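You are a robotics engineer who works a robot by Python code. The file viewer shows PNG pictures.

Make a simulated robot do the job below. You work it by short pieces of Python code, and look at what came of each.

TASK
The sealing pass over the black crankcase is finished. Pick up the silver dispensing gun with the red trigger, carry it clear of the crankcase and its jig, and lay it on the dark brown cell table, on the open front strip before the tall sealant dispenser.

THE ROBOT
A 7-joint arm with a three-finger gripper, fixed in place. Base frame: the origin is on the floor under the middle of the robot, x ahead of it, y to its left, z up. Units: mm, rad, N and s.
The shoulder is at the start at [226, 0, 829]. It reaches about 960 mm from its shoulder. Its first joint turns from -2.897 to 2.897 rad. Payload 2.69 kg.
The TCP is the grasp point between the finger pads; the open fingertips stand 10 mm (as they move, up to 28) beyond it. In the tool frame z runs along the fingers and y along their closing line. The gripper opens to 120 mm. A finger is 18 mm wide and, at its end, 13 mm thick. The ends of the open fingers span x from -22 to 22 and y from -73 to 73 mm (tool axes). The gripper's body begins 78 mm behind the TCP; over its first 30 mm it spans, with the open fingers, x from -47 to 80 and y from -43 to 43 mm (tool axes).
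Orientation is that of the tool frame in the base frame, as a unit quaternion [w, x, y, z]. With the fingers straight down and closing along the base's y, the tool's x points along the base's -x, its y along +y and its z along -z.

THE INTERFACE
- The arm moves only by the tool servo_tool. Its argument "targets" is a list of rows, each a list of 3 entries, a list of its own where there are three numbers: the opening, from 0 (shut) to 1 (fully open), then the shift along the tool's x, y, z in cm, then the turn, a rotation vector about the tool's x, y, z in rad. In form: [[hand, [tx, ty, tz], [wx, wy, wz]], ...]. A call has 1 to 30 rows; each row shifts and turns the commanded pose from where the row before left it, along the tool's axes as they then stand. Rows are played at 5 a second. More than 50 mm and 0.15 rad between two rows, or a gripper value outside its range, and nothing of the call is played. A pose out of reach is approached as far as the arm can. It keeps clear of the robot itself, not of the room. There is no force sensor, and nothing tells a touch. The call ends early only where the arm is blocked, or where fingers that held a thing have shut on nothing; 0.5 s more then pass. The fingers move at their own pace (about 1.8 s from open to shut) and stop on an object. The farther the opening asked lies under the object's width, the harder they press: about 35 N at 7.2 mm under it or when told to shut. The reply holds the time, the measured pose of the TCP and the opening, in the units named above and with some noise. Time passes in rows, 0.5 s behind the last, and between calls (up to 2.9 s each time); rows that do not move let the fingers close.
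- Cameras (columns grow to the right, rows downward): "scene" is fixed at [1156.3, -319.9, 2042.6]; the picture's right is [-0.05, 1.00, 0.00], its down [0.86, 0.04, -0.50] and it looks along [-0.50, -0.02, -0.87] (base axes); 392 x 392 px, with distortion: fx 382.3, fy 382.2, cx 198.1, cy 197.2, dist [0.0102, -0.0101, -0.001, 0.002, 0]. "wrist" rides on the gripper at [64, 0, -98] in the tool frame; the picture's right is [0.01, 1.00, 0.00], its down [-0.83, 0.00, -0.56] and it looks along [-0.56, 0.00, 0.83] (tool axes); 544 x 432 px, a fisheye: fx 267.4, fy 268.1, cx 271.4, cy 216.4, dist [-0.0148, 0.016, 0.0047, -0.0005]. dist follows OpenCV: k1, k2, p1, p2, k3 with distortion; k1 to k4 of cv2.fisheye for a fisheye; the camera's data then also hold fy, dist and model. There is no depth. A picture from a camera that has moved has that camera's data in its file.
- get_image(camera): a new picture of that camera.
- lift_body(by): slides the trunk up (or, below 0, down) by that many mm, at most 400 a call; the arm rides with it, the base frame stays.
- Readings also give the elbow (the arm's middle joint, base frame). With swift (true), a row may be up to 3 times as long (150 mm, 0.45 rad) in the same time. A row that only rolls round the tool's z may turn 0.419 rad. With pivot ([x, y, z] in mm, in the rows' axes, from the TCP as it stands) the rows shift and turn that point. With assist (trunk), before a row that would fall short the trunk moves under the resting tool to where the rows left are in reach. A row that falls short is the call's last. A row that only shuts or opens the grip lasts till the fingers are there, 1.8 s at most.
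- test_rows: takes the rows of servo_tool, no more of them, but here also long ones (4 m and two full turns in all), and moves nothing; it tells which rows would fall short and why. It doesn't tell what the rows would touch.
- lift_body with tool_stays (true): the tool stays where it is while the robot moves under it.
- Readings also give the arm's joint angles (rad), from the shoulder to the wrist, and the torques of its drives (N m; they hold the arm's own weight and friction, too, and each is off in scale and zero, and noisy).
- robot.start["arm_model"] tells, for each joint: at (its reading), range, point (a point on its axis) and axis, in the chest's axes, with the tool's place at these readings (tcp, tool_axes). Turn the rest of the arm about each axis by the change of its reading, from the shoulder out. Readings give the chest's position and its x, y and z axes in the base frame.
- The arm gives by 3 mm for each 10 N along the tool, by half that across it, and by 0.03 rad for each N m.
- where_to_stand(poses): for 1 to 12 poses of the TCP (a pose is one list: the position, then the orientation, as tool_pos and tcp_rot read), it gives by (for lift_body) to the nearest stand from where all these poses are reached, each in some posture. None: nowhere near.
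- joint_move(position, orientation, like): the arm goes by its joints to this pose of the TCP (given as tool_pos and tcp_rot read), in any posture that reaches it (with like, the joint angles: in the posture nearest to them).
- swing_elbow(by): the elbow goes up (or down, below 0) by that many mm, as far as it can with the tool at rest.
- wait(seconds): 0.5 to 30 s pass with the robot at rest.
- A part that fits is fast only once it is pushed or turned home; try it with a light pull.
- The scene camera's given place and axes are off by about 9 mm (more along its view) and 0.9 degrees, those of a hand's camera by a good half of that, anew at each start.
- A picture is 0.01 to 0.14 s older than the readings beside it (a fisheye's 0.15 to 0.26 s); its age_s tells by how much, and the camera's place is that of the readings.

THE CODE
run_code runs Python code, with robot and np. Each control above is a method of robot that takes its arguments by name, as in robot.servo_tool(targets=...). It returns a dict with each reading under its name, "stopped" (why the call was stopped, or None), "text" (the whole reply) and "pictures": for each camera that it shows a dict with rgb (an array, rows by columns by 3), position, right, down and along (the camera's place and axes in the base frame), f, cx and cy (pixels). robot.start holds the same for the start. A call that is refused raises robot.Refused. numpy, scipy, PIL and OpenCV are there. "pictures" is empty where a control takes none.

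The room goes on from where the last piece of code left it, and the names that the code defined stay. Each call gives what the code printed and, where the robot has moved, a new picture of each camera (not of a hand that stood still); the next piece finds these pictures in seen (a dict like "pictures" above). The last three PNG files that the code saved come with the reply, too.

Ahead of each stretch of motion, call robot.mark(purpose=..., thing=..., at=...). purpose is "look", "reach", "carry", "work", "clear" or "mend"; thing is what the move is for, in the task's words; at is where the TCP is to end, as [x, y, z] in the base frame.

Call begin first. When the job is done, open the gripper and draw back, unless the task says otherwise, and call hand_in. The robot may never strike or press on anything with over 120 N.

Request:
begin()

```text
The code runs in /workdir/runs/start0.
time: 0.0
tool_pos: [739.2, 119.2, 958.5]
tcp_rot: [0.0, 0.0, 1.0, 0.0]
finger_gap: 120.0
joint angles: [0.469, 2.128, -1.29, 1.162, -1.122, 2.011, -2.267]
joint torques: [0.03, 15.23, 10.21, -2.93, 0.06, -0.16, -0.06]
elbow: [508.7, -105.4, 1027.3]
trunk travel left (down, up): [-406.0, 207.0]
chest position: [126.1, 0.8, 829.6]
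chest axes: [[1.0, 0.0, 0.0], [0.0, 1.0, 0.0], [0.0, 0.0, 1.0]]
at 0 s; pictures: scene, wrist
```

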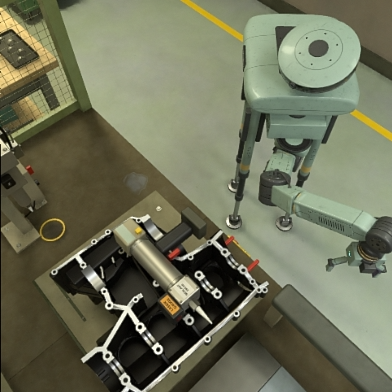

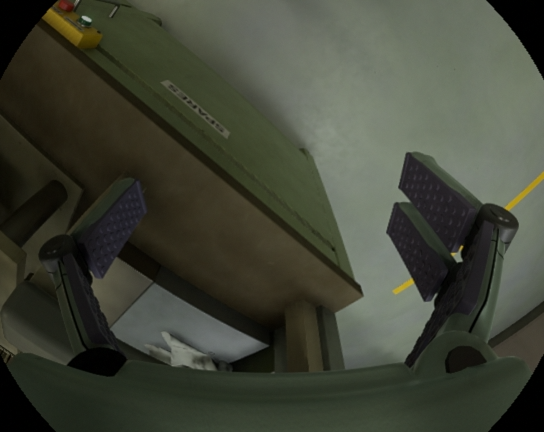

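```python
import numpy as np, cv2
from PIL import Image
s=robot.start
for k,v in s.items():
    if k!='pictures': print(k, v)
for c,p in s['pictures'].items():
    print(c,{k:v for k,v in p.items() if k!='rgb'})
im=s['pictures']['scene']['rgb']
Image.fromarray(im).resize((1372,1372),Image.LANCZOS).save('scene0.png')
Image.fromarray(im[180:380,70:270]).resize((1200,1200),Image.LANCZOS).save('scene0c.png')
Image.fromarray(s['pictures']['wrist']['rgb']).resize((1360,1080),Image.LANCZOS).save('wrist0.png')
```

```text
stopped None
text time: 0.0
tool_pos: [739.2, 119.2, 958.5]
tcp_rot: [0.0, 0.0, 1.0, 0.0]
finger_gap: 120.0
joint angles: [0.469, 2.128, -1.29, 1.162, -1.122, 2.011, -2.267]
joint torques: [0.03, 15.23, 10.21, -2.93, 0.06, -0.16, -0.06]
elbow: [508.7, -105.4, 1027.3]
trunk travel left (down, up): [-406.0, 207.0]
chest position: [126.1, 0.8, 829.6]
chest axes: [[1.0, 0.0, 0.0], [0.0, 1.0, 0.0], [0.0, 0.0, 1.0]]
time 0.0
tool_pos [739.2, 119.2, 958.5]
tcp_rot [0.0, 0.0, 1.0, 0.0]
finger_gap 120.0
joint angles [0.469, 2.128, -1.29, 1.162, -1.122, 2.011, -2.267]
joint torques [0.03, 15.23, 10.21, -2.93, 0.06, -0.16, -0.06]
elbow [508.7, -105.4, 1027.3]
trunk travel left (down, up) [-406.0, 207.0]
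chest position [126.1, 0.8, 829.6]
chest axes [[1.0, 0.0, 0.0], [0.0, 1.0, 0.0], [0.0, 0.0, 1.0]]
arm_model {'at': [0.46967, 2.12756, -1.2905, 1.16221, -1.12277, 2.00992, -2.26718], 'range': [[-2.86234, 2.86234], [-1.15192, 2.16421], [-2.56563, 2.56563], [0.03491, 2.56563], [-2.86234, 2.86234], [-2.00713, 2.00713], [-3.00197, 3.00197]], 'point': [[100.0, 0.0, 100.0], [100.0, 0.0, 0.0], [181.8, -41.5, 57.1], [383.3, -105.7, 198.5], [470.4, -51.1, 261.3], [612.4, 118.9, 365.5], [612.4, 118.9, 295.5]], 'axis': [[0.0, 0.0, -1.0], [-0.4525, -0.8918, 0.0], [0.7571, -0.3842, 0.5284], [-0.578, -0.017, 0.8159], [0.5803, 0.6944, 0.4255], [-0.7675, 0.6411, 0.0005], [-0.0001, 0.0006, -1.0]], 'slides': [False, False, False, False, False, False, False], 'tcp': [612.4, 119.0, 130.1], 'tool_axes': [[-1.0, -0.0005, 0.0001], [-0.0005, 1.0, 0.0006], [-0.0001, 0.0006, -1.0]]}
scene {'position': array([1156.3, -319.9, 2042.6]), 'right': array([-0.0469,  0.9989,  0.    ]), 'down': array([ 0.8647,  0.0406, -0.5006]), 'along': array([-0.5   , -0.0235, -0.8657]), 'f': 382.3, 'cx': 198.1, 'cy': 197.2, 'fy': 382.2, 'dist': array([ 0.0102, -0.0101, -0.001 ,  0.002 ,  0.    ]), 'model': 'radial', 'age_s': 0.077}
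wrist {'position': array([ 675.7,  118.8, 1056.7]), 'right': array([-4.8e-03,  1.0e+00,  9.0e-04]), 'down': array([0.8304, 0.0034, 0.5571]), 'along': array([ 0.5571,  0.0034, -0.8304]), 'f': 267.4, 'cx': 271.4, 'cy': 216.4, 'fy': 268.1, 'dist': array([-0.0148,  0.016 ,  0.0047, -0.0005]), 'model': 'fisheye', 'age_s': 0.177}
at 0 s; pictures: scene0.png, scene0c.png, wrist0.png
```

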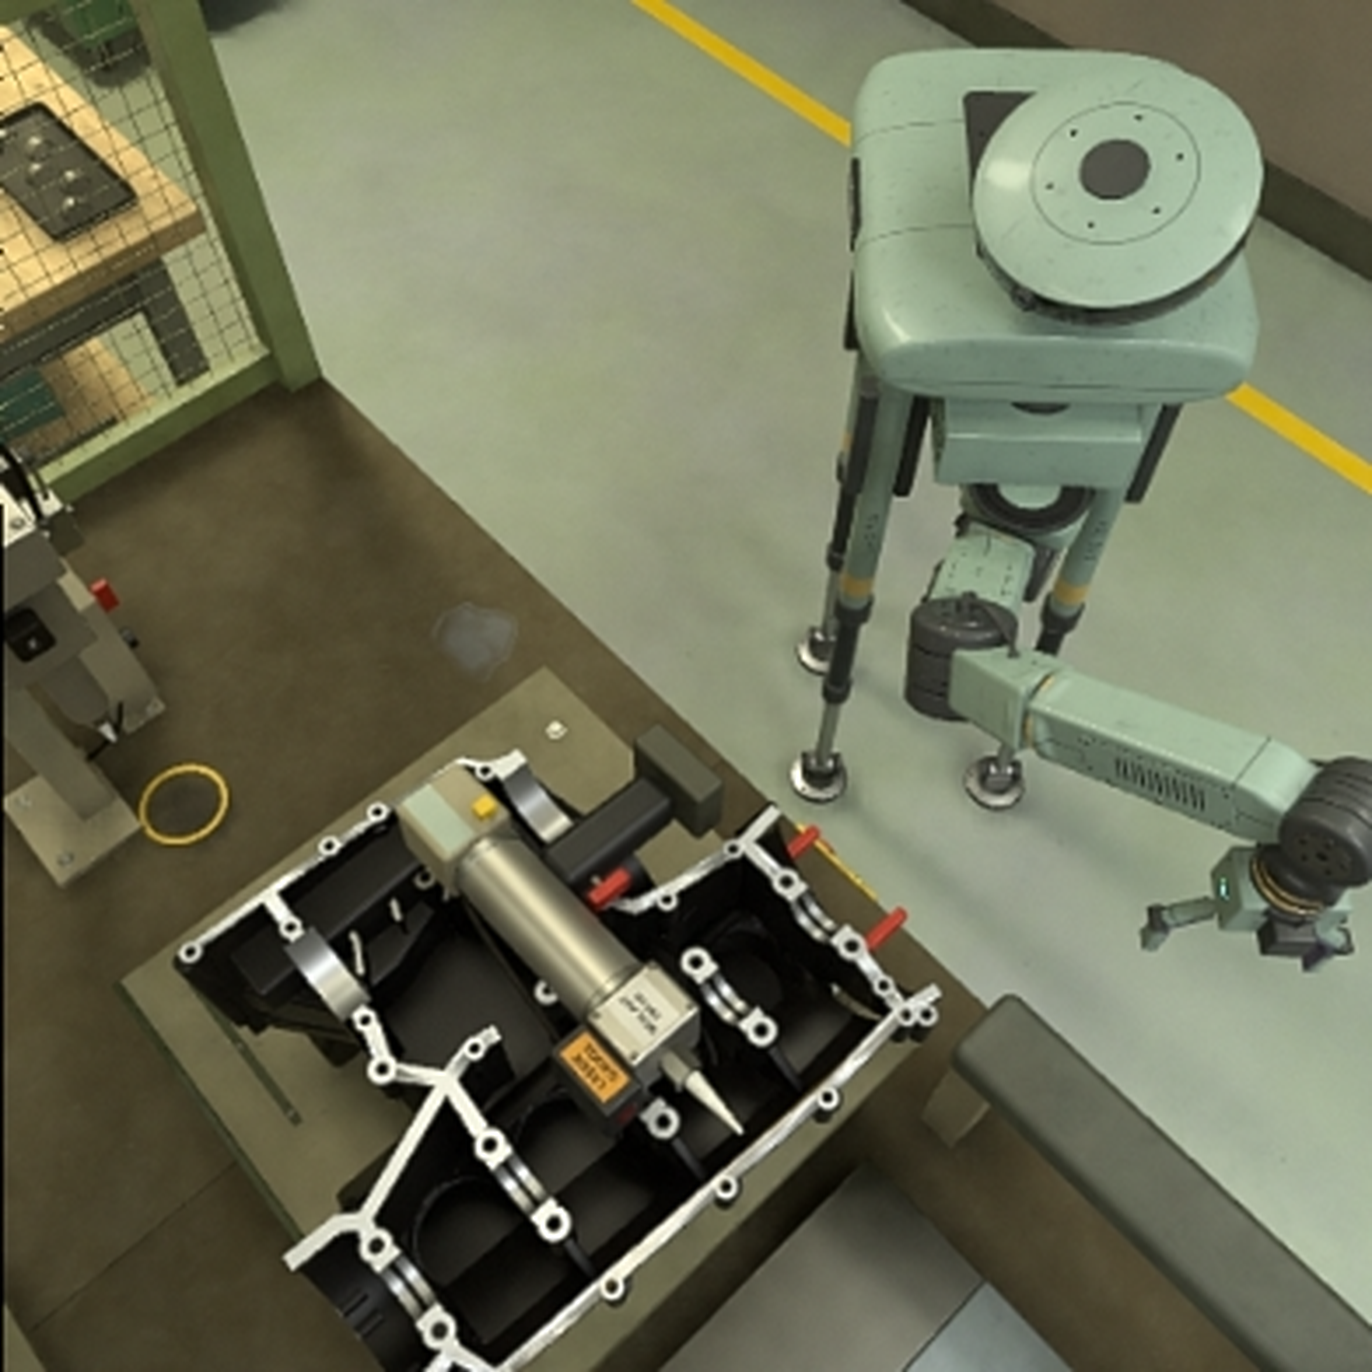

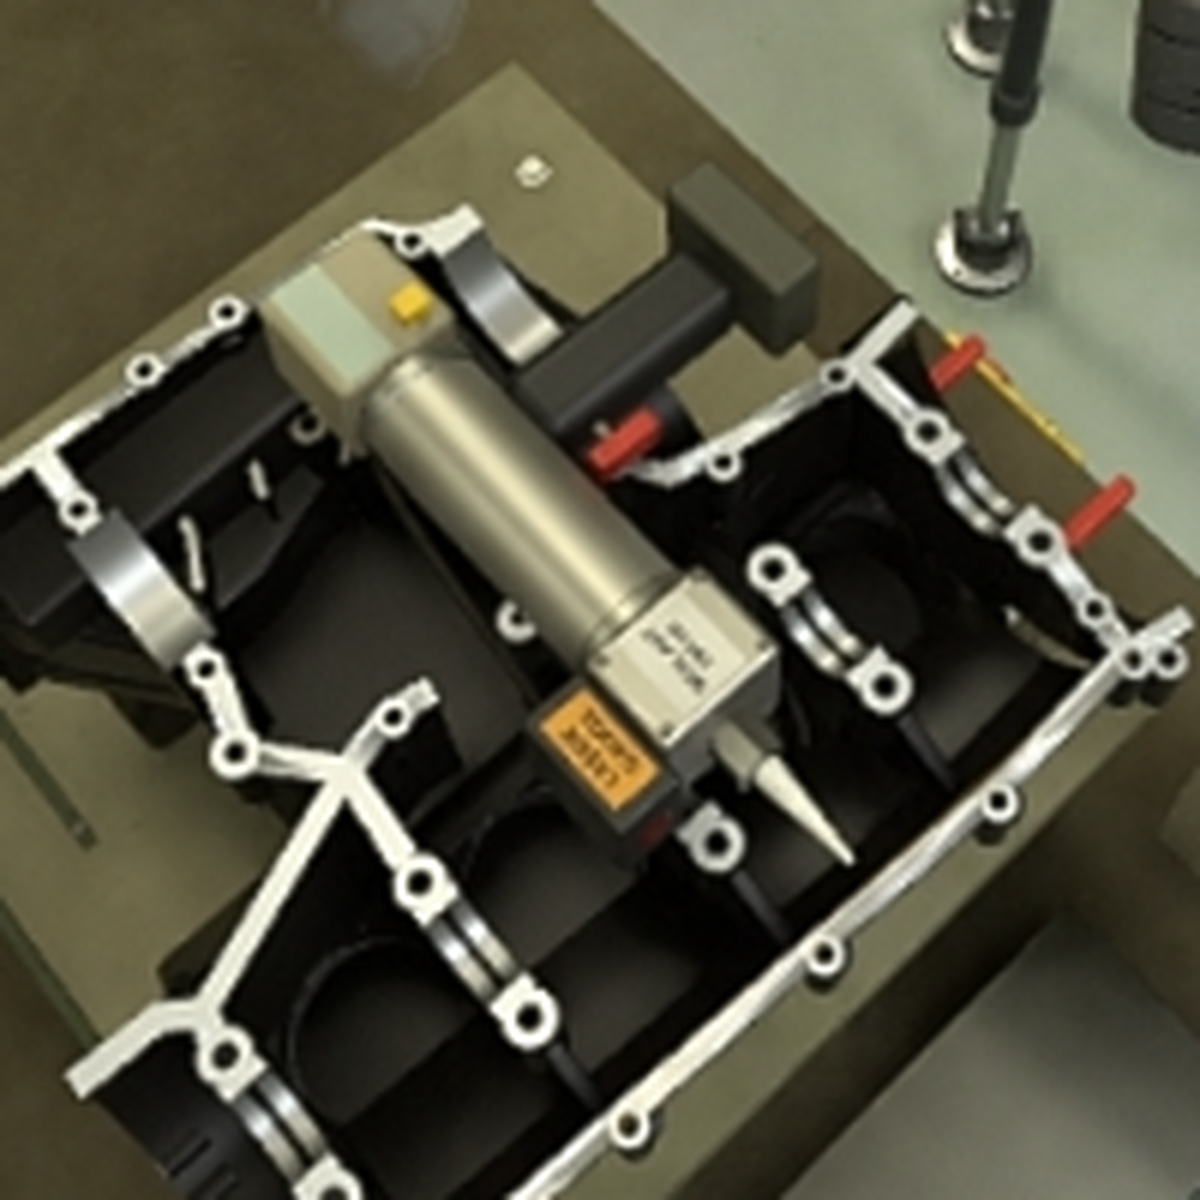

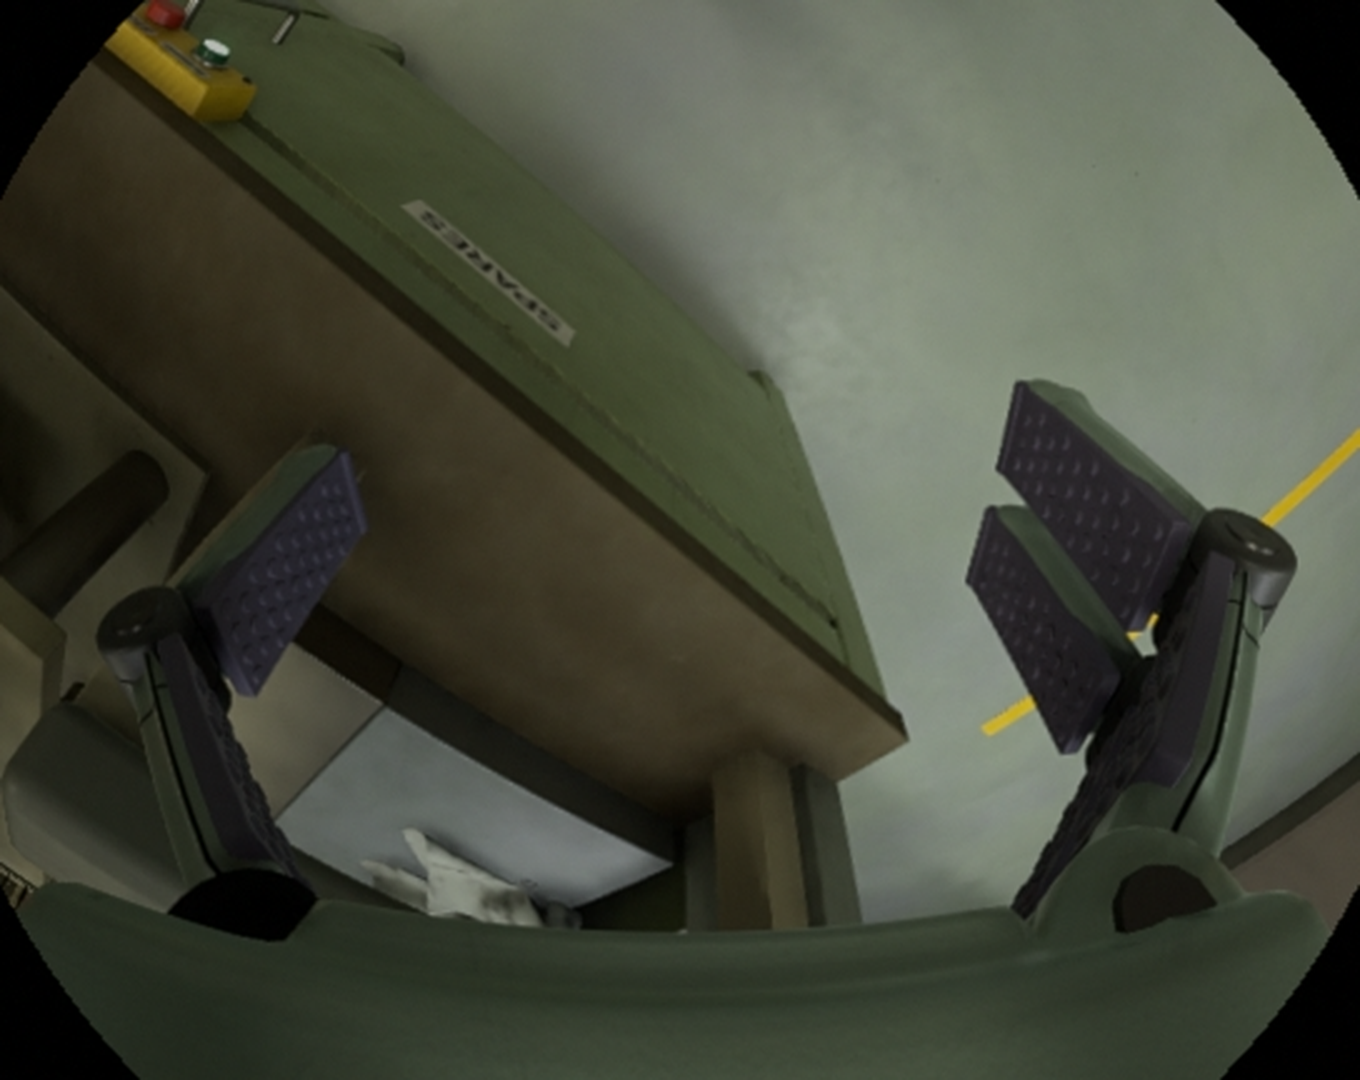

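```python
from scipy.spatial.transform import Rotation as Rot, Slerp
def K(p): return np.array([[p['f'],0,p['cx']],[0,p['fy'],p['cy']],[0,0,1.]])
def Rc(p): 
    R=np.array([p['right'],p['down'],p['along']],float).T
    u,_,vt=np.linalg.svd(R); return u@vt
def ray(p,uv):
    uv=np.array(uv,float).reshape(-1,1,2)
    if p['model']=='fisheye':
        x=(uv[:,0,0]-p['cx'])/p['f']; y=(uv[:,0,1]-p['cy'])/p['fy']
        td=np.hypot(x,y); t=td.copy(); k=p['dist']
        for i in range(30):
            f=t*(1+k[0]*t**2+k[1]*t**4+k[2]*t**6+k[3]*t**8)-td
            t-=f/(1+3*k[0]*t**2+5*k[1]*t**4+7*k[2]*t**6+9*k[3]*t**8)
        d=np.stack([np.sin(t)*x/np.maximum(td,1e-9),np.sin(t)*y/np.maximum(td,1e-9),np.cos(t)],1)
    else:
        n=cv2.undistortPoints(uv,K(p),np.array(p['dist'],float))[:,0]
        d=np.c_[n,np.ones(len(n))]; d/=np.linalg.norm(d,axis=1)[:,None]
    d=d@Rc(p).T
    return d[0] if len(d)==1 else d
def proj(p,X):
    X=np.array(X,float).reshape(-1,3); c=(X-p['position'])@Rc(p)
    if p['model']=='fisheye':
        r=np.hypot(c[:,0],c[:,1]); t=np.arctan2(r,c[:,2]); k=p['dist']
        td=t*(1+k[0]*t**2+k[1]*t**4+k[2]*t**6+k[3]*t**8)
        o=np.stack([p['f']*td*c[:,0]/np.maximum(r,1e-9)+p['cx'],p['fy']*td*c[:,1]/np.maximum(r,1e-9)+p['cy']],1)
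    else:
        x=c[:,0]/c[:,2]; y=c[:,1]/c[:,2]; k1,k2,p1,p2,k3=p['dist']; r2=x*x+y*y
        g=1+k1*r2+k2*r2**2+k3*r2**3
        o=np.stack([p['f']*(x*g+2*p1*x*y+p2*(r2+2*x*x))+p['cx'],p['fy']*(y*g+p1*(r2+2*y*y)+2*p2*x*y)+p['cy']],1)
    return o[0] if len(o)==1 else o
def onz(p,uv,z):
    d=np.atleast_2d(ray(p,uv)); o=p['position']+d*((z-p['position'][2])/d[:,2])[:,None]
    return o[0] if len(o)==1 else o
def tri(obs):
    A=np.zeros((3,3));b=np.zeros(3)
    for p,uv in obs:
        d=ray(p,uv);M=np.eye(3)-np.outer(d,d);A+=M;b+=M@p['position']
    X=np.linalg.solve(A,b)
    return X,[float(np.linalg.norm(np.cross(X-p['position'],ray(p,uv)))) for p,uv in obs]
def avg(cam,n=8):
    L=[robot.get_image(camera=cam)['pictures'][cam] for i in range(n)]
    p=dict(L[-1]); p['rgb']=np.mean([q['rgb'].astype(float) for q in L],0).round().astype(np.uint8)
    for k in ['position','right','down','along']: p[k]=np.mean([q[k] for q in L],0)
    return p
def crop(p,x0,y0,x1,y1,name,sc=None,gam=1.0,step=10,pts=None):
    im=p['rgb'][y0:y1,x0:x1]; sc=sc or int(1200/max(x1-x0,y1-y0))
    im=(255*(im/255.)**gam).astype(np.uint8)
    im=cv2.resize(im,None,fx=sc,fy=sc,interpolation=cv2.INTER_CUBIC)
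    for x in range((x0+step-1)//step*step,x1,step):
        X=int((x-x0+.5)*sc); cv2.line(im,(X,0),(X,8),(0,255,255),1); cv2.putText(im,str(x),(X-12,22),0,0.42,(0,255,255),1)
        for y in range((y0+step-1)//step*step,y1,step):
            cv2.circle(im,(X,int((y-y0+.5)*sc)),1,(0,255,255),-1)
    for y in range((y0+step-1)//step*step,y1,step):
        Y=int((y-y0+.5)*sc); cv2.line(im,(0,Y),(8,Y),(0,255,255),1); cv2.putText(im,str(y),(10,Y+4),0,0.42,(0,255,255),1)
    if pts is not None:
        for u,v in np.atleast_2d(pts): cv2.circle(im,(int((u-x0+.5)*sc),int((v-y0+.5)*sc)),3,(255,0,255),-1)
    Image.fromarray(im).save(name)
np.set_printoptions(precision=1,suppress=True)
S0=avg('scene'); W0=avg('wrist')
print(proj(S0,[[739.2,119.2,958.5],[739.2,119.2-66,948.5],[508.7,-105.4,1027.3]]))
crop(S0,200,210,392,392,'a.png',gam=0.7)
crop(W0,0,0,280,400,'b.png',gam=0.6,step=20)
crop(S0,0,90,200,300,'c.png',gam=0.7)
```

```text
[[352.8 264.5]
 [329.3 264.7]
 [276.3 183.4]]
at 0 s; pictures: a.png, b.png, c.png
```

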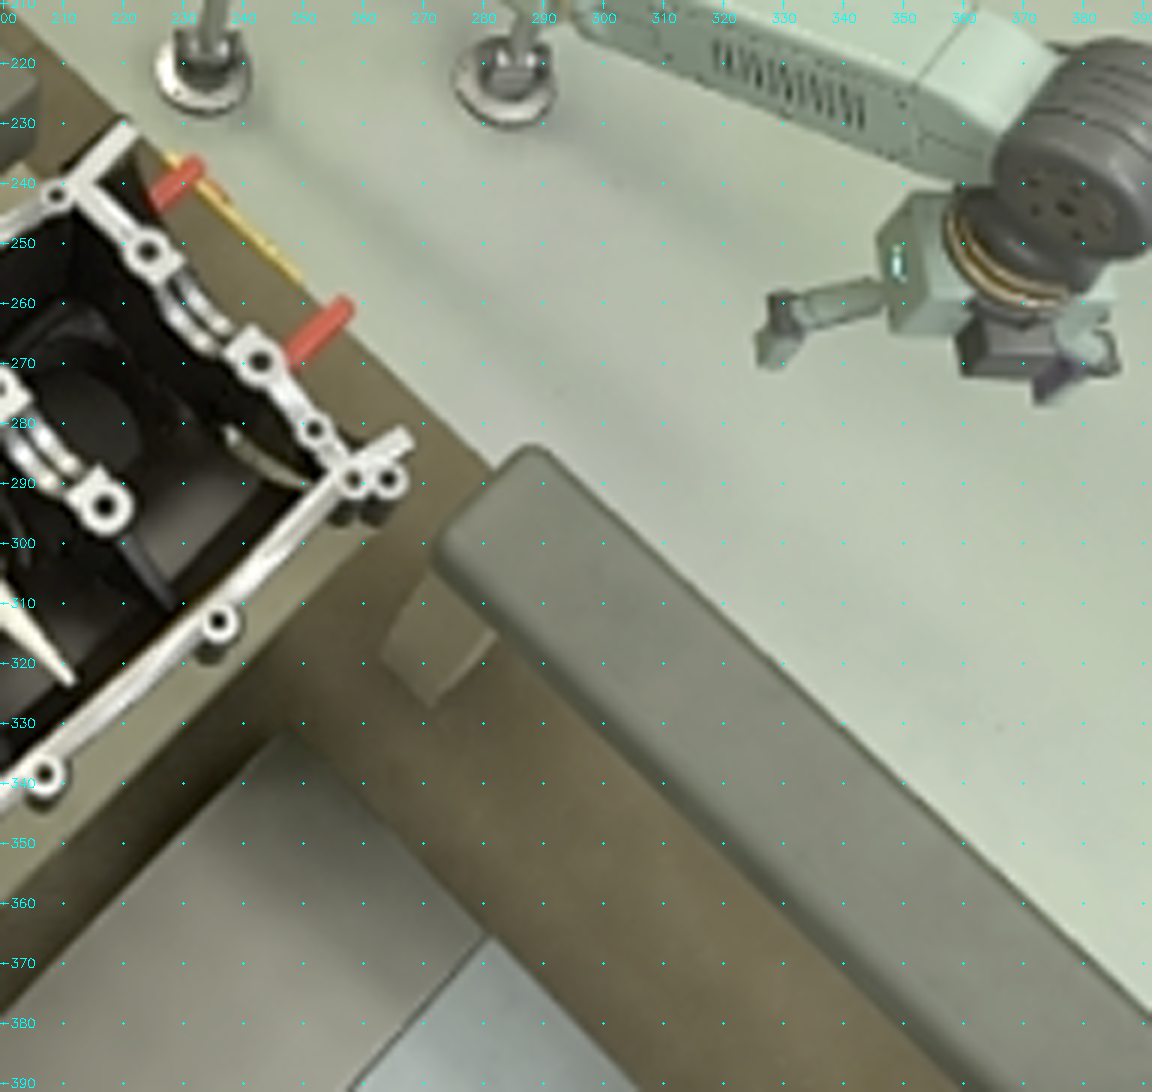

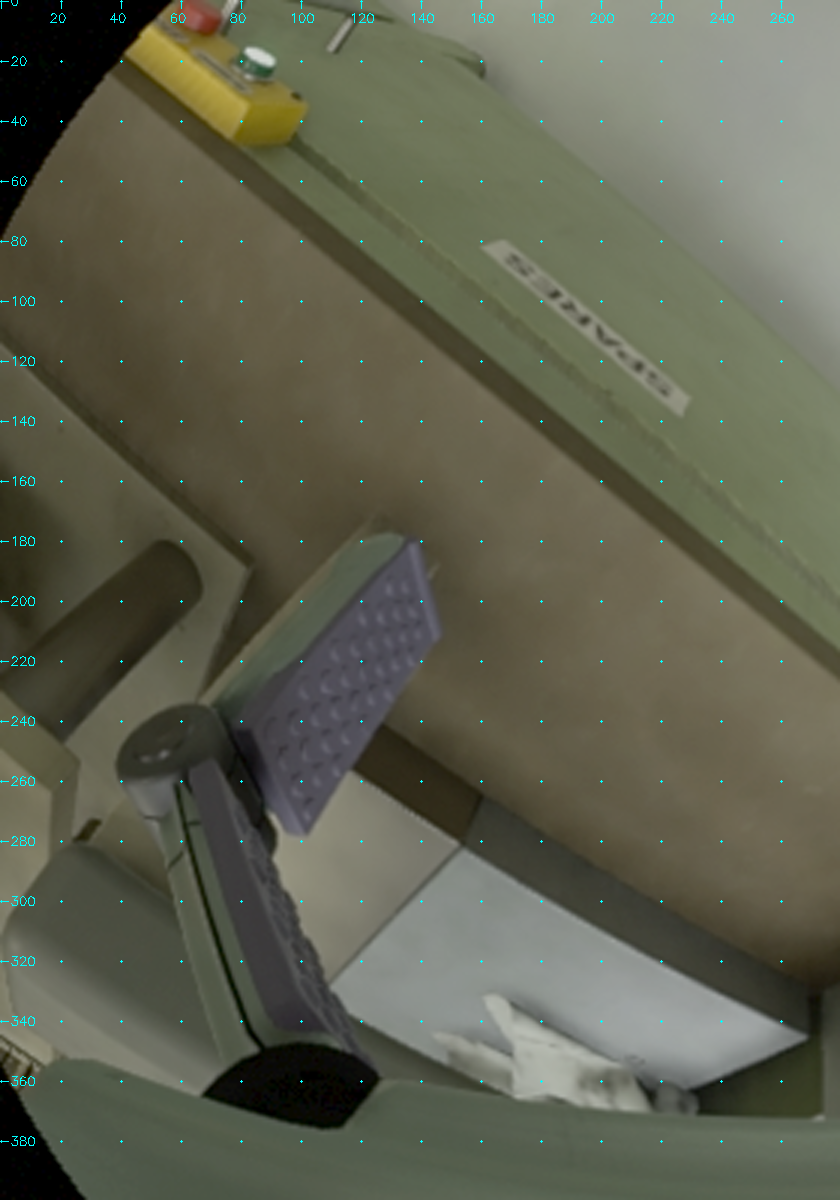

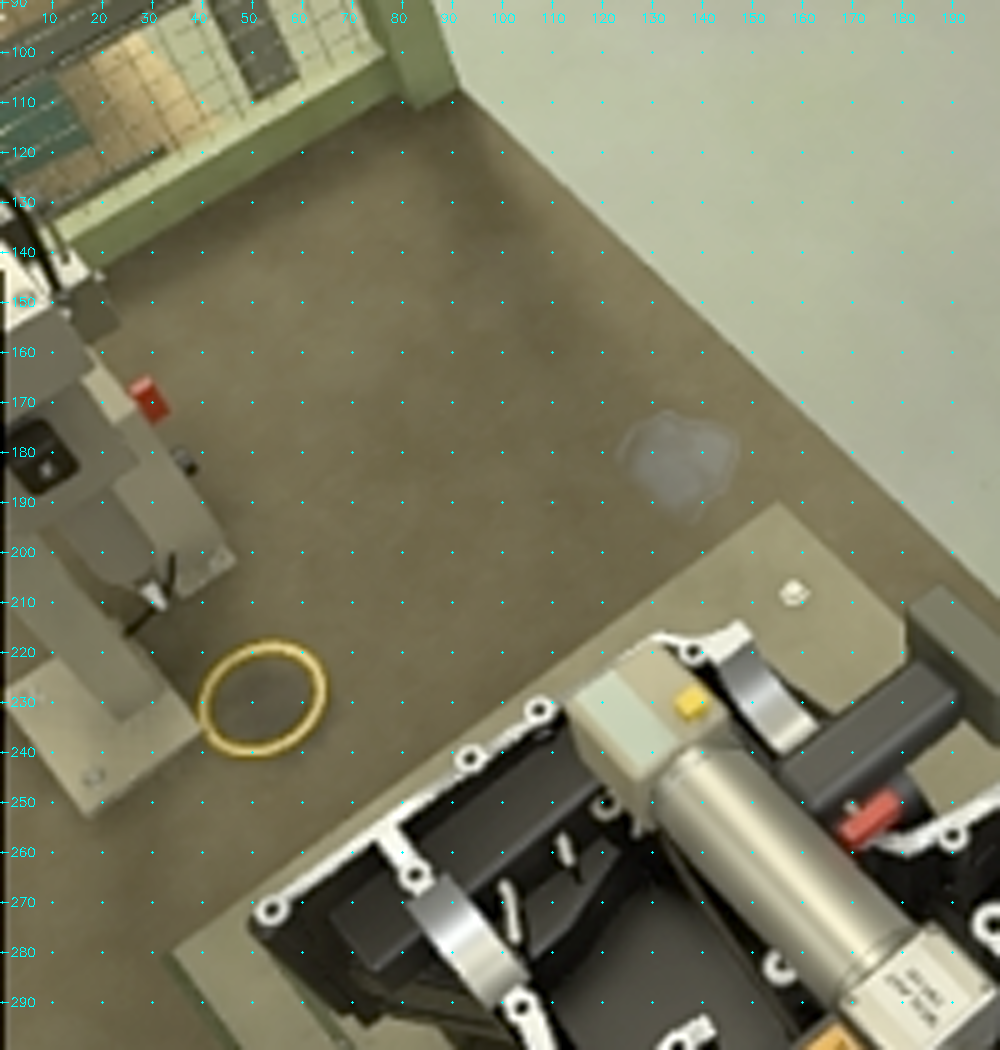

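```python
print('box junction',tri([(S0,(281,365.5)),(W0,(153.5,281.5))]))
print('yellow',tri([(S0,(250.5,255.5)),(W0,(81,34))]))
print('post foot',tri([(S0,(271,327.5)),(W0,(146,188))]))
# table edge by plane intersect
def plane(p,a,b):
    n=np.cross(ray(p,a),ray(p,b)); n/=np.linalg.norm(n); return n,n@p['position']
n,d=plane(S0,(92,107),(281,287))
for uv in [(40,28),(120,93),(200,159),(278,226),(362,296)]:
    r=ray(W0,uv); t=(d-n@W0['position'])/(n@r); print(uv,W0['position']+t*r)
for z in [700,750,800]:
    print(z,onz(S0,[(92,107),(281,287),(155,190),(34,280),(52,229),(46,201),(135,182),(20,144),(271,327.5)],z).tolist())
for z in [950,1000,1050,1100,1150]:
    print(z,onz(S0,[(123,222),(212,324),(158,262),(193,221),(288,284),(272,300)],z).round().tolist())
```

```text
box junction (array([1002.4,  -77.5,  773.4]), [3.7691152106192214, 3.769115210619348])
yellow (array([ 611.1, -151.1,  699. ]), [10.339056245309347, 10.339056245309427])
post foot (array([871.7, -87.6, 685.8]), [5.35535939560858, 5.355359395608626])
(40, 28) [ 572.3 -220.6  718.6]
(120, 93) [702.4 -87.4 716.6]
(200, 159) [808.7  20.5 716.3]
(278, 226) [919.1 130.5 720.5]
(362, 296) [1095.1  307.5  723.6]
700 [[-84.28093131144419, -877.2882949454881, 700.0], [736.8229225455586, -43.84619848319488, 700.0], [355.0245001091773, -534.5978337832105, 700.0], [753.5412137866205, -931.8297431161582, 700.0], [549.7104497685133, -915.118260389238, 700.0], [427.57639850891314, -968.9061082381672, 700.0], [320.281545143426, -621.6350576318137, 700.0], [147.34889975145302, -1154.376963739936, 700.0], [878.4700043388955, -86.35067490590035, 700.0]]
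750 [[-38.080241183653015, -856.530500556039, 750.0], [752.4447413096896, -54.12676609517183, 750.0], [384.86494029578625, -526.6022344318321, 750.0], [768.5404237603051, -909.0407611738017, 750.0], [572.3005566593031, -892.951633680269, 750.0], [454.7149208346649, -944.7363589368799, 750.0], [351.4158537556922, -610.398089896382, 750.0], [184.92342307368415, -1123.3000620663202, 750.0], [888.816719505777, -95.04832592236465, 750.0]]
800 [[8.120448944137934, -835.7727061665898, 800.0], [768.0665600738205, -64.40733370714881, 800.0], [414.70538048239507, -518.6066350804539, 800.0], [783.5396337339896, -886.2517792314452, 800.0], [594.8906635500928, -870.7850069712999, 800.0], [481.85344316041665, -920.5666096355926, 800.0], [382.5501623679585, -599.1611221609502, 800.0], [222.49794639591505, -1092.2231603927041, 800.0], [899.1634346726587, -103.74597693882899, 800.0]]
950 [[628.0, -584.0, 950.0], [929.0, -292.0, 950.0], [756.0, -460.0, 950.0], [614.0, -362.0, 950.0], [805.0, -74.0, 950.0], [854.0, -123.0, 950.0]]
1000 [[652.0, -572.0, 1000.0], [939.0, -294.0, 1000.0], [774.0, -453.0, 1000.0], [638.0, -360.0, 1000.0], [821.0, -86.0, 1000.0], [868.0, -132.0, 1000.0]]
1050 [[676.0, -560.0, 1050.0], [950.0, -295.0, 1050.0], [793.0, -447.0, 1050.0], [663.0, -358.0, 1050.0], [837.0, -97.0, 1050.0], [882.0, -141.0, 1050.0]]
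1100 [[700.0, -548.0, 1100.0], [960.0, -296.0, 1100.0], [811.0, -440.0, 1100.0], [688.0, -356.0, 1100.0], [853.0, -108.0, 1100.0], [896.0, -150.0, 1100.0]]
1150 [[724.0, -536.0, 1150.0], [970.0, -297.0, 1150.0], [829.0, -434.0, 1150.0], [713.0, -354.0, 1150.0], [869.0, -119.0, 1150.0], [909.0, -159.0, 1150.0]]
at 0 s; pictures: none, as the robot has not moved
```

```python
U=np.array([-1,-1,0])/2**.5; V=np.array([1,-1,0])/2**.5; Z=np.array([0,0,1.])
B=np.array([U,V,Z])
def uvz(X): return np.array(X)@B.T
def xyz(Q): return np.array(Q,float)@B
print('jig base corners',uvz(onz(S0,[(155,190),(34,280)],728)),uvz(onz(W0,(83,189),728)))
print('post foot',uvz(onz(W0,[(55,180),(67,195)],728)))
for z in [800,850,880,900,930,960]:
    print(z,'upper plate',uvz(onz(W0,[(26,253),(17,262)],z)).round().tolist(),' scene edge',uvz(onz(S0,[(264,299),(200,360)],z)).round().tolist())
print('rail',[ (uvz(tri([(S0,(288,284)),(W0,w)])[0]),tri([(S0,(288,284)),(W0,w)])[1]) for w in [(25,281),(3,305),(3,315)]])
for z in [850,900,950,1000,1050,1100]:
    print(z,'case',uvz(onz(S0,[(53.5,271.5),(148,215),(220,231),(267,282),(175,367),(83,359)],z))[:,:2].round().tolist(),'rail',uvz(onz(S0,[(288,284),(272,300)],z))[:,:2].round().tolist())
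print('rail post',uvz(onz(S0,[(271,327.5),(263,319)],718)))
crop(S0,100,195,230,335,'a.png',gam=0.6)
crop(S0,20,230,200,392,'b.png',gam=0.5)
```

```text
jig base corners [[ 112.   637.7  728. ]
 [ 111.1 1188.7  728. ]] [-459.5  732.5  728. ]
post foot [[-401.1  761.5  728. ]
 [-435.1  770.9  728. ]]
800 upper plate [[-415.0, 906.0, 800.0], [-394.0, 968.0, 800.0]]  scene edge [[-487.0, 659.0, 800.0], [-483.0, 938.0, 800.0]]
850 upper plate [[-443.0, 806.0, 850.0], [-427.0, 856.0, 850.0]]  scene edge [[-491.0, 675.0, 850.0], [-487.0, 942.0, 850.0]]
880 upper plate [[-461.0, 746.0, 880.0], [-447.0, 789.0, 880.0]]  scene edge [[-494.0, 684.0, 880.0], [-490.0, 944.0, 880.0]]
900 upper plate [[-472.0, 706.0, 900.0], [-460.0, 744.0, 900.0]]  scene edge [[-495.0, 690.0, 900.0], [-491.0, 946.0, 900.0]]
930 upper plate [[-489.0, 646.0, 930.0], [-479.0, 677.0, 930.0]]  scene edge [[-498.0, 700.0, 930.0], [-494.0, 949.0, 930.0]]
960 upper plate [[-506.0, 587.0, 960.0], [-499.0, 610.0, 960.0]]  scene edge [[-500.0, 709.0, 960.0], [-497.0, 951.0, 960.0]]
rail [(array([-513.9,  625.7,  962.1]), [3.632130736305522, 3.632130736305538]), (array([-512.2,  634.8,  988.1]), [7.161195446727505, 7.161195446727228]), (array([-514.4,  637.8,  994.4]), [5.334151284267573, 5.334151284267415])]
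850 case [[28.0, 1114.0], [-16.0, 758.0], [-231.0, 614.0], [-461.0, 628.0], [-453.0, 1008.0], [-257.0, 1191.0]] rail [[-510.0, 583.0], [-510.0, 659.0]]
900 case [[2.0, 1111.0], [-41.0, 770.0], [-246.0, 632.0], [-466.0, 645.0], [-458.0, 1009.0], [-271.0, 1185.0]] rail [[-513.0, 603.0], [-513.0, 675.0]]
950 case [[-24.0, 1108.0], [-65.0, 782.0], [-261.0, 650.0], [-472.0, 663.0], [-464.0, 1011.0], [-285.0, 1179.0]] rail [[-517.0, 622.0], [-517.0, 691.0]]
1000 case [[-50.0, 1105.0], [-89.0, 794.0], [-276.0, 668.0], [-477.0, 680.0], [-470.0, 1012.0], [-299.0, 1172.0]] rail [[-520.0, 641.0], [-520.0, 707.0]]
1050 case [[-76.0, 1102.0], [-113.0, 806.0], [-291.0, 686.0], [-483.0, 698.0], [-476.0, 1014.0], [-313.0, 1166.0]] rail [[-523.0, 660.0], [-524.0, 723.0]]
1100 case [[-102.0, 1099.0], [-137.0, 818.0], [-307.0, 704.0], [-488.0, 715.0], [-482.0, 1015.0], [-327.0, 1160.0]] rail [[-527.0, 680.0], [-527.0, 739.0]]
rail post [[-560.5  687.1  718. ]
 [-523.8  686.4  718. ]]
at 0 s; pictures: a.png, b.png
```

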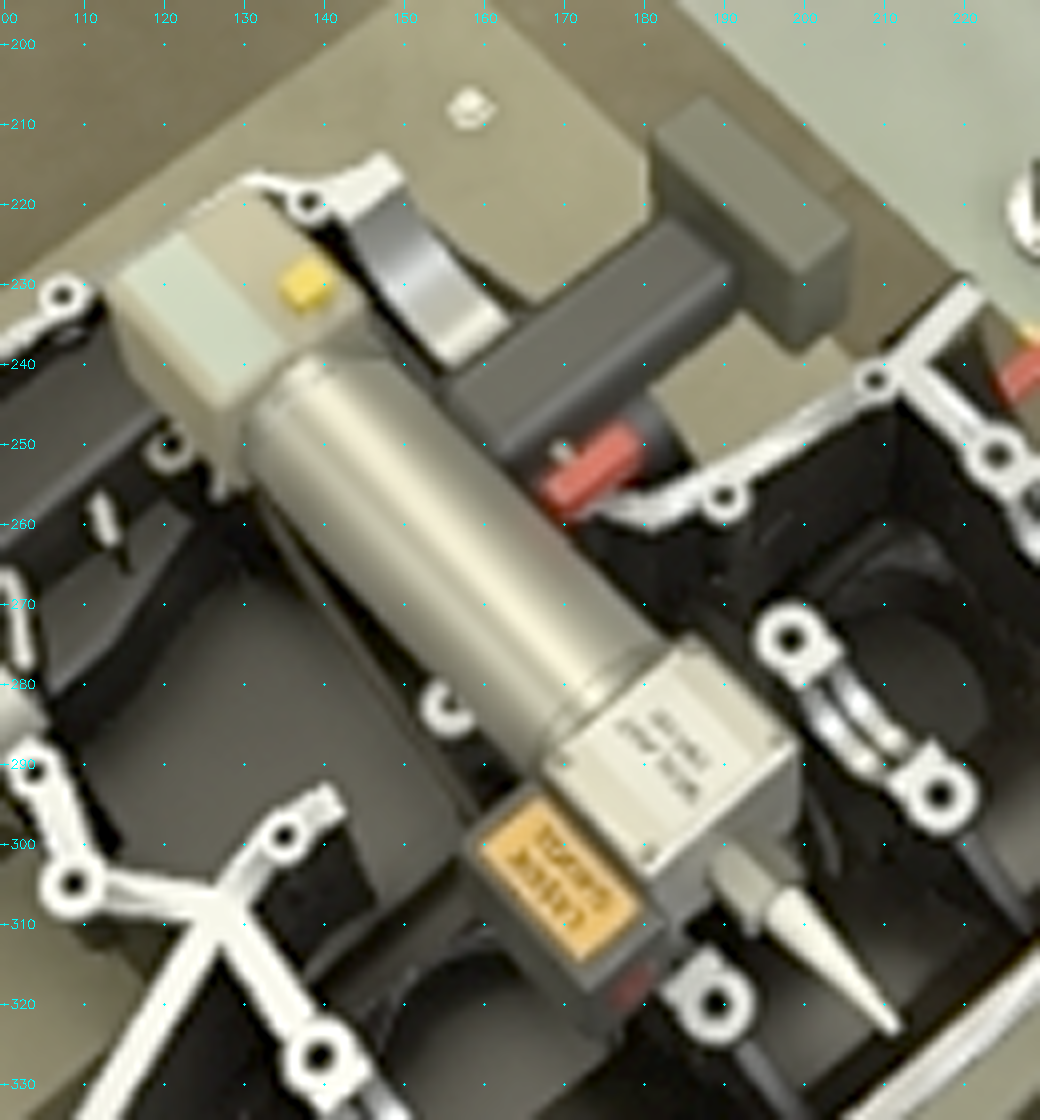

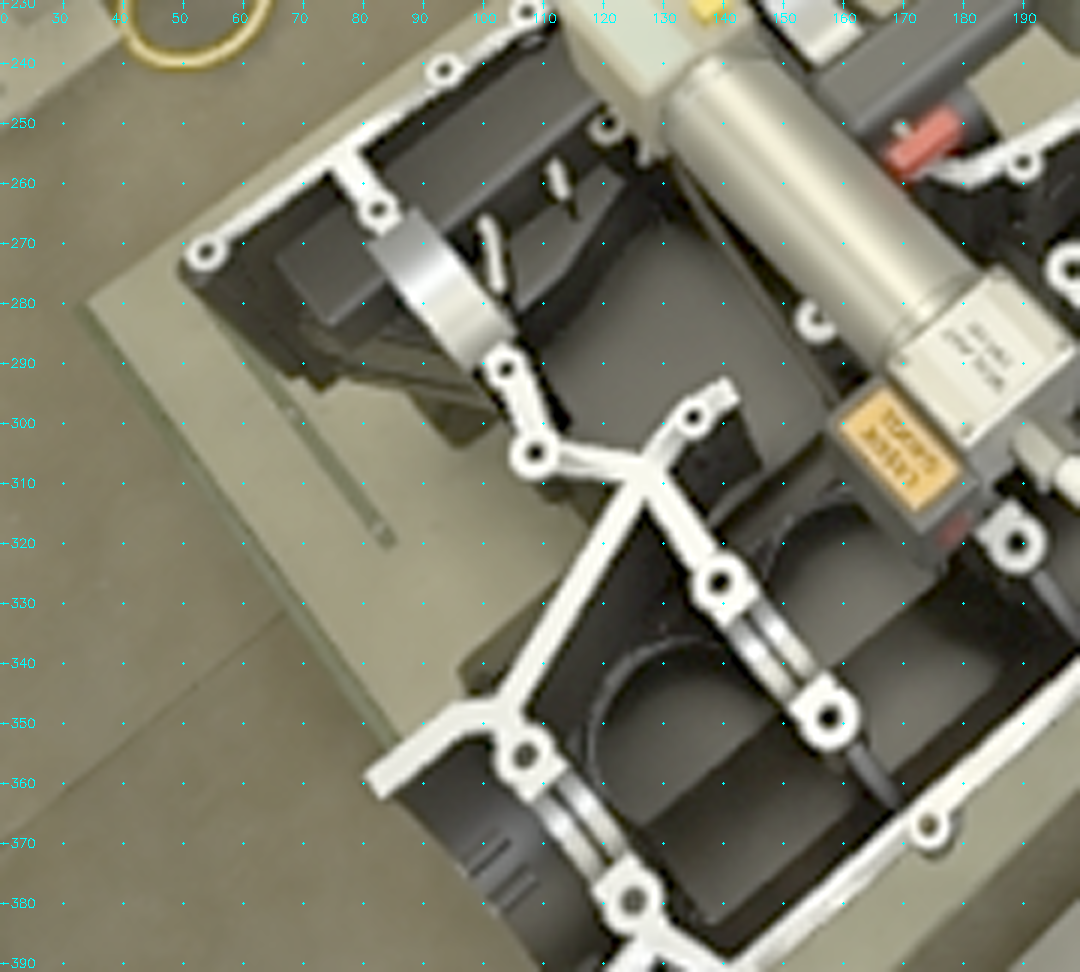

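```python
def q2R(q): return Rot.from_quat([q[1],q[2],q[3],q[0]]).as_matrix()
def R2q(R):
    q=Rot.from_matrix(R).as_quat(); return [float(q[3]),float(q[0]),float(q[1]),float(q[2])]
def toolR(yaw=0,roll=0,pitch=0):
    # yaw 0: tool x = -U, y=+V ; roll>0: fingers lean to +V ; pitch>0: fingers lean to +U
    R=np.array([-U,V,-Z]).T
    R=R@Rot.from_euler('x',-roll,degrees=True).as_matrix()@Rot.from_euler('y',-pitch,degrees=True).as_matrix()
    return Rot.from_euler('z',yaw,degrees=True).as_matrix()@R
print(uvz(toolR(0,20,0)[:,2]*100),uvz(toolR(0,0,20)[:,2]*100),np.linalg.det(toolR()))
for roll,pitch in [(0,0),(10,0),(15,0),(20,0),(25,0),(30,0)]:
    out=[]
    for Q,yaw in [((-250,870,1050),0),((-270,880,1120),0),((-270,880,1200),0),((370,760,755),0),((370,720,755),0),((370,760,755),-30)]:
        r=robot.where_to_stand(poses=[list(map(float,xyz(Q)))+R2q(toolR(yaw,roll,pitch))])
        out.append(r.get('by'))
    print(roll,pitch,out)
print(r['text'])
```

```text
[ -0.   34.2 -94. ] [ 34.2  -0.  -94. ] 0.9999999999999999
0 0 [None, None, None, None, None, None]
10 0 [None, None, None, None, None, None]
15 0 [None, None, None, None, None, None]
20 0 [200.0, None, None, None, None, None]
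25 0 [200.0, None, None, None, None, None]
30 0 [200.0, 200.0, None, None, None, 100.0]
by: 100.0
at 0 s; pictures: scene, wrist
```

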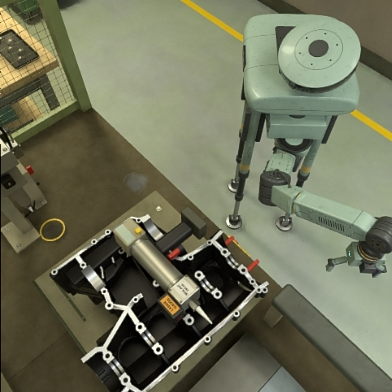

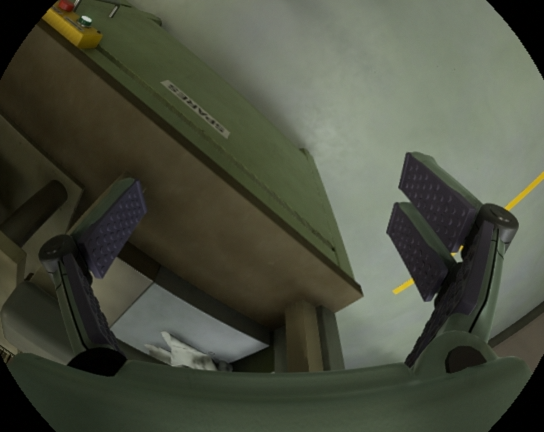

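```python
robot.mark(purpose="reach",thing="silver dispensing gun",at=[739,119,1163])
r=robot.lift_body(by=205)
print(r['text'])
S1=avg('scene'); W1=avg('wrist')
crop(W1,0,0,280,400,'b.png',gam=0.6,step=20)
```

```text
time: 3.1
tool_pos: [738.1, 120.3, 1163.2]
tcp_rot: [0.0, 0.0, 1.0, 0.0]
finger_gap: 120.0
joint angles: [0.469, 2.126, -1.29, 1.164, -1.124, 2.009, -2.265]
joint torques: [-0.66, 16.08, 10.49, -3.17, 0.05, -0.05, -0.1]
elbow: [508.2, -107.1, 1230.7]
trunk travel left (down, up): [-611.0, 2.0]
chest position: [125.7, 0.2, 1034.1]
chest axes: [[1.0, 0.0, 0.0], [0.0, 1.0, 0.0], [0.0, 0.0, 1.0]]
at 3 s; pictures: scene, wrist, b.png
```

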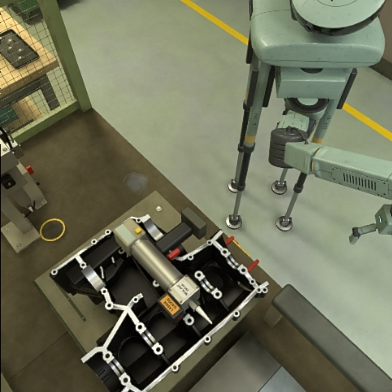

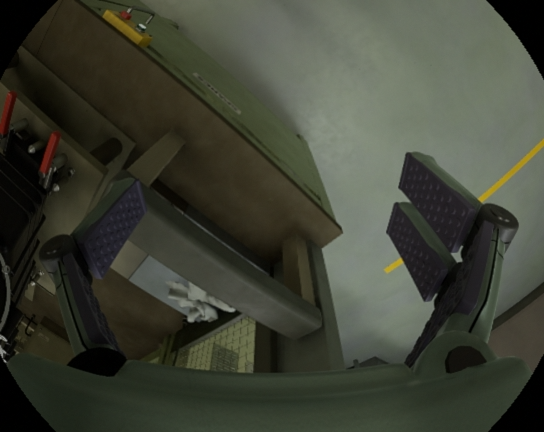

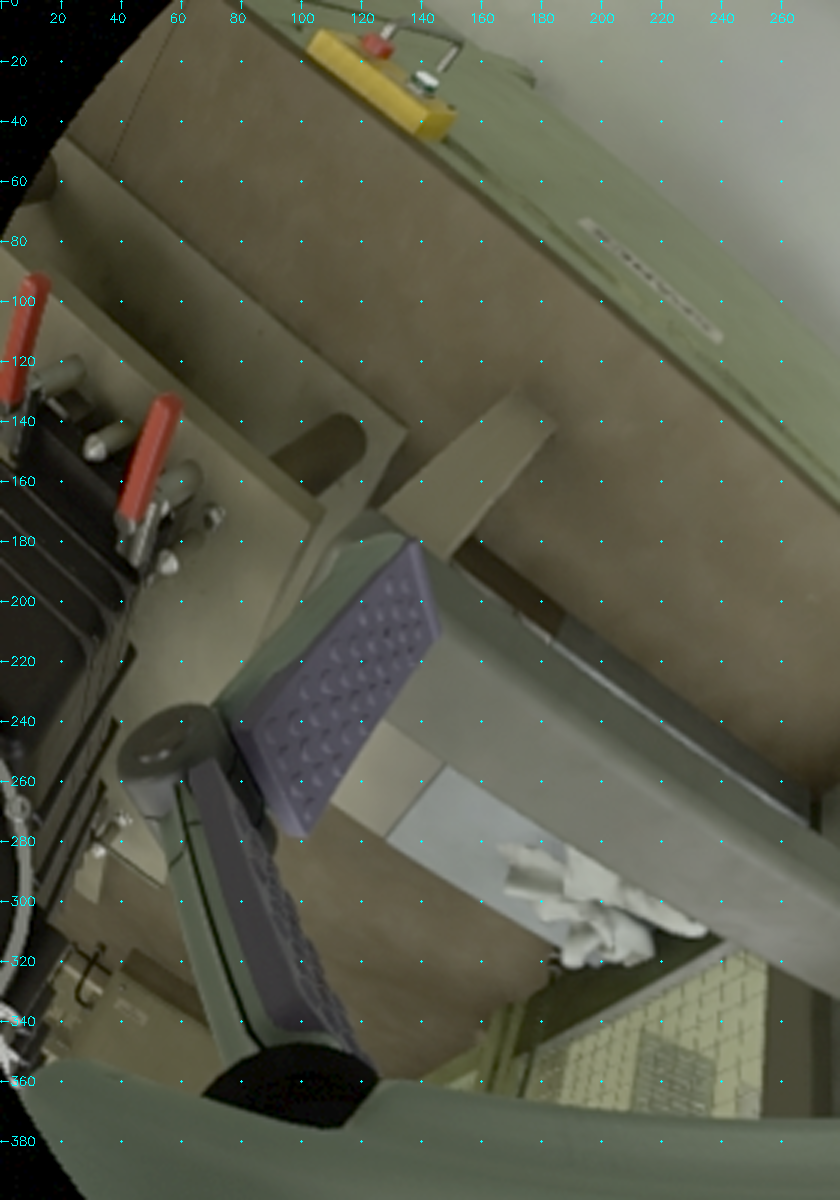

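```python
def T(*obs):
    X,e=tri(obs); return uvz(X).round(1).tolist(),np.round(e,1).tolist()
print('clamp2 tip',T((S1,(257,260.5)),(W1,(56,133))))
print('clamp1 tip',T((S1,(232,237)),(W1,(12,93))))
print('base corner',T((W0,(83,189)),(W1,(134,144))))
print('upper corner',T((W0,(17,262)),(W1,(102,174))))
print('table corner',T((W0,(362,296)),(W1,(342,232))))
print('boss',T((S1,(264,289)),(W1,(5.5,269))))
print('rail',T((S1,(288,284)),(W1,(122,171))))
crop(W1,0,220,80,380,'b.png',gam=0.6,step=10)
AM=robot.start['arm_model']; q0=np.array(AM['at']); QR=np.array(AM['range']); PT=np.array(AM['point']); AX=np.array(AM['axis']); AX/=np.linalg.norm(AX,axis=1)[:,None]
def fk(q,chest,full=False):
    R=np.eye(3); t=np.zeros(3); pts=[]
    for i in range(7):
        pts.append(R@PT[i]+t+chest)
        Ri=Rot.from_rotvec(AX[i]*(q[i]-q0[i])).as_matrix()
        t=t+R@(PT[i]-Ri@PT[i]); R=R@Ri
    P=R@np.array(AM['tcp'])+t+chest; Rt=R@np.array(AM['tool_axes']).T
    return (P,Rt,np.array(pts)) if full else (P,Rt)
from scipy.optimize import least_squares
def ik(P,R,chest,qi,w=1.0):
    def f(q):
        p,Rt=fk(q,chest); return np.r_[p-P,300*Rot.from_matrix(R.T@Rt).as_rotvec(),w*(q-qi)]
    s=least_squares(f,np.clip(qi,QR[:,0]+.011,QR[:,1]-.011),bounds=(QR[:,0]+.01,QR[:,1]-.01))
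    return s.x,float(np.linalg.norm(s.fun[:6]))
CH=np.array(r['chest position']); print(fk(r['joint angles'],CH))
```

```text
clamp2 tip ([-402.8, 641.6, 974.6], [8.1, 8.1])
clamp1 tip ([-300.1, 641.6, 976.7], [8.9, 8.9])
base corner ([-461.2, 720.0, 739.7], [2.0, 2.0])
upper corner ([-476.4, 684.2, 926.8], [0.7, 0.7])
table corner ([-961.6, 545.2, 747.0], [0.3, 0.3])
boss ([-477.1, 735.7, 1124.3], [21.0, 21.0])
rail ([-513.2, 626.1, 962.5], [4.3, 4.3])
(array([ 738.2,  119.8, 1163.5]), array([[-1., -0.,  0.],
       [-0.,  1.,  0.],
       [-0.,  0., -1.]]))
at 3 s; pictures: b.png
```

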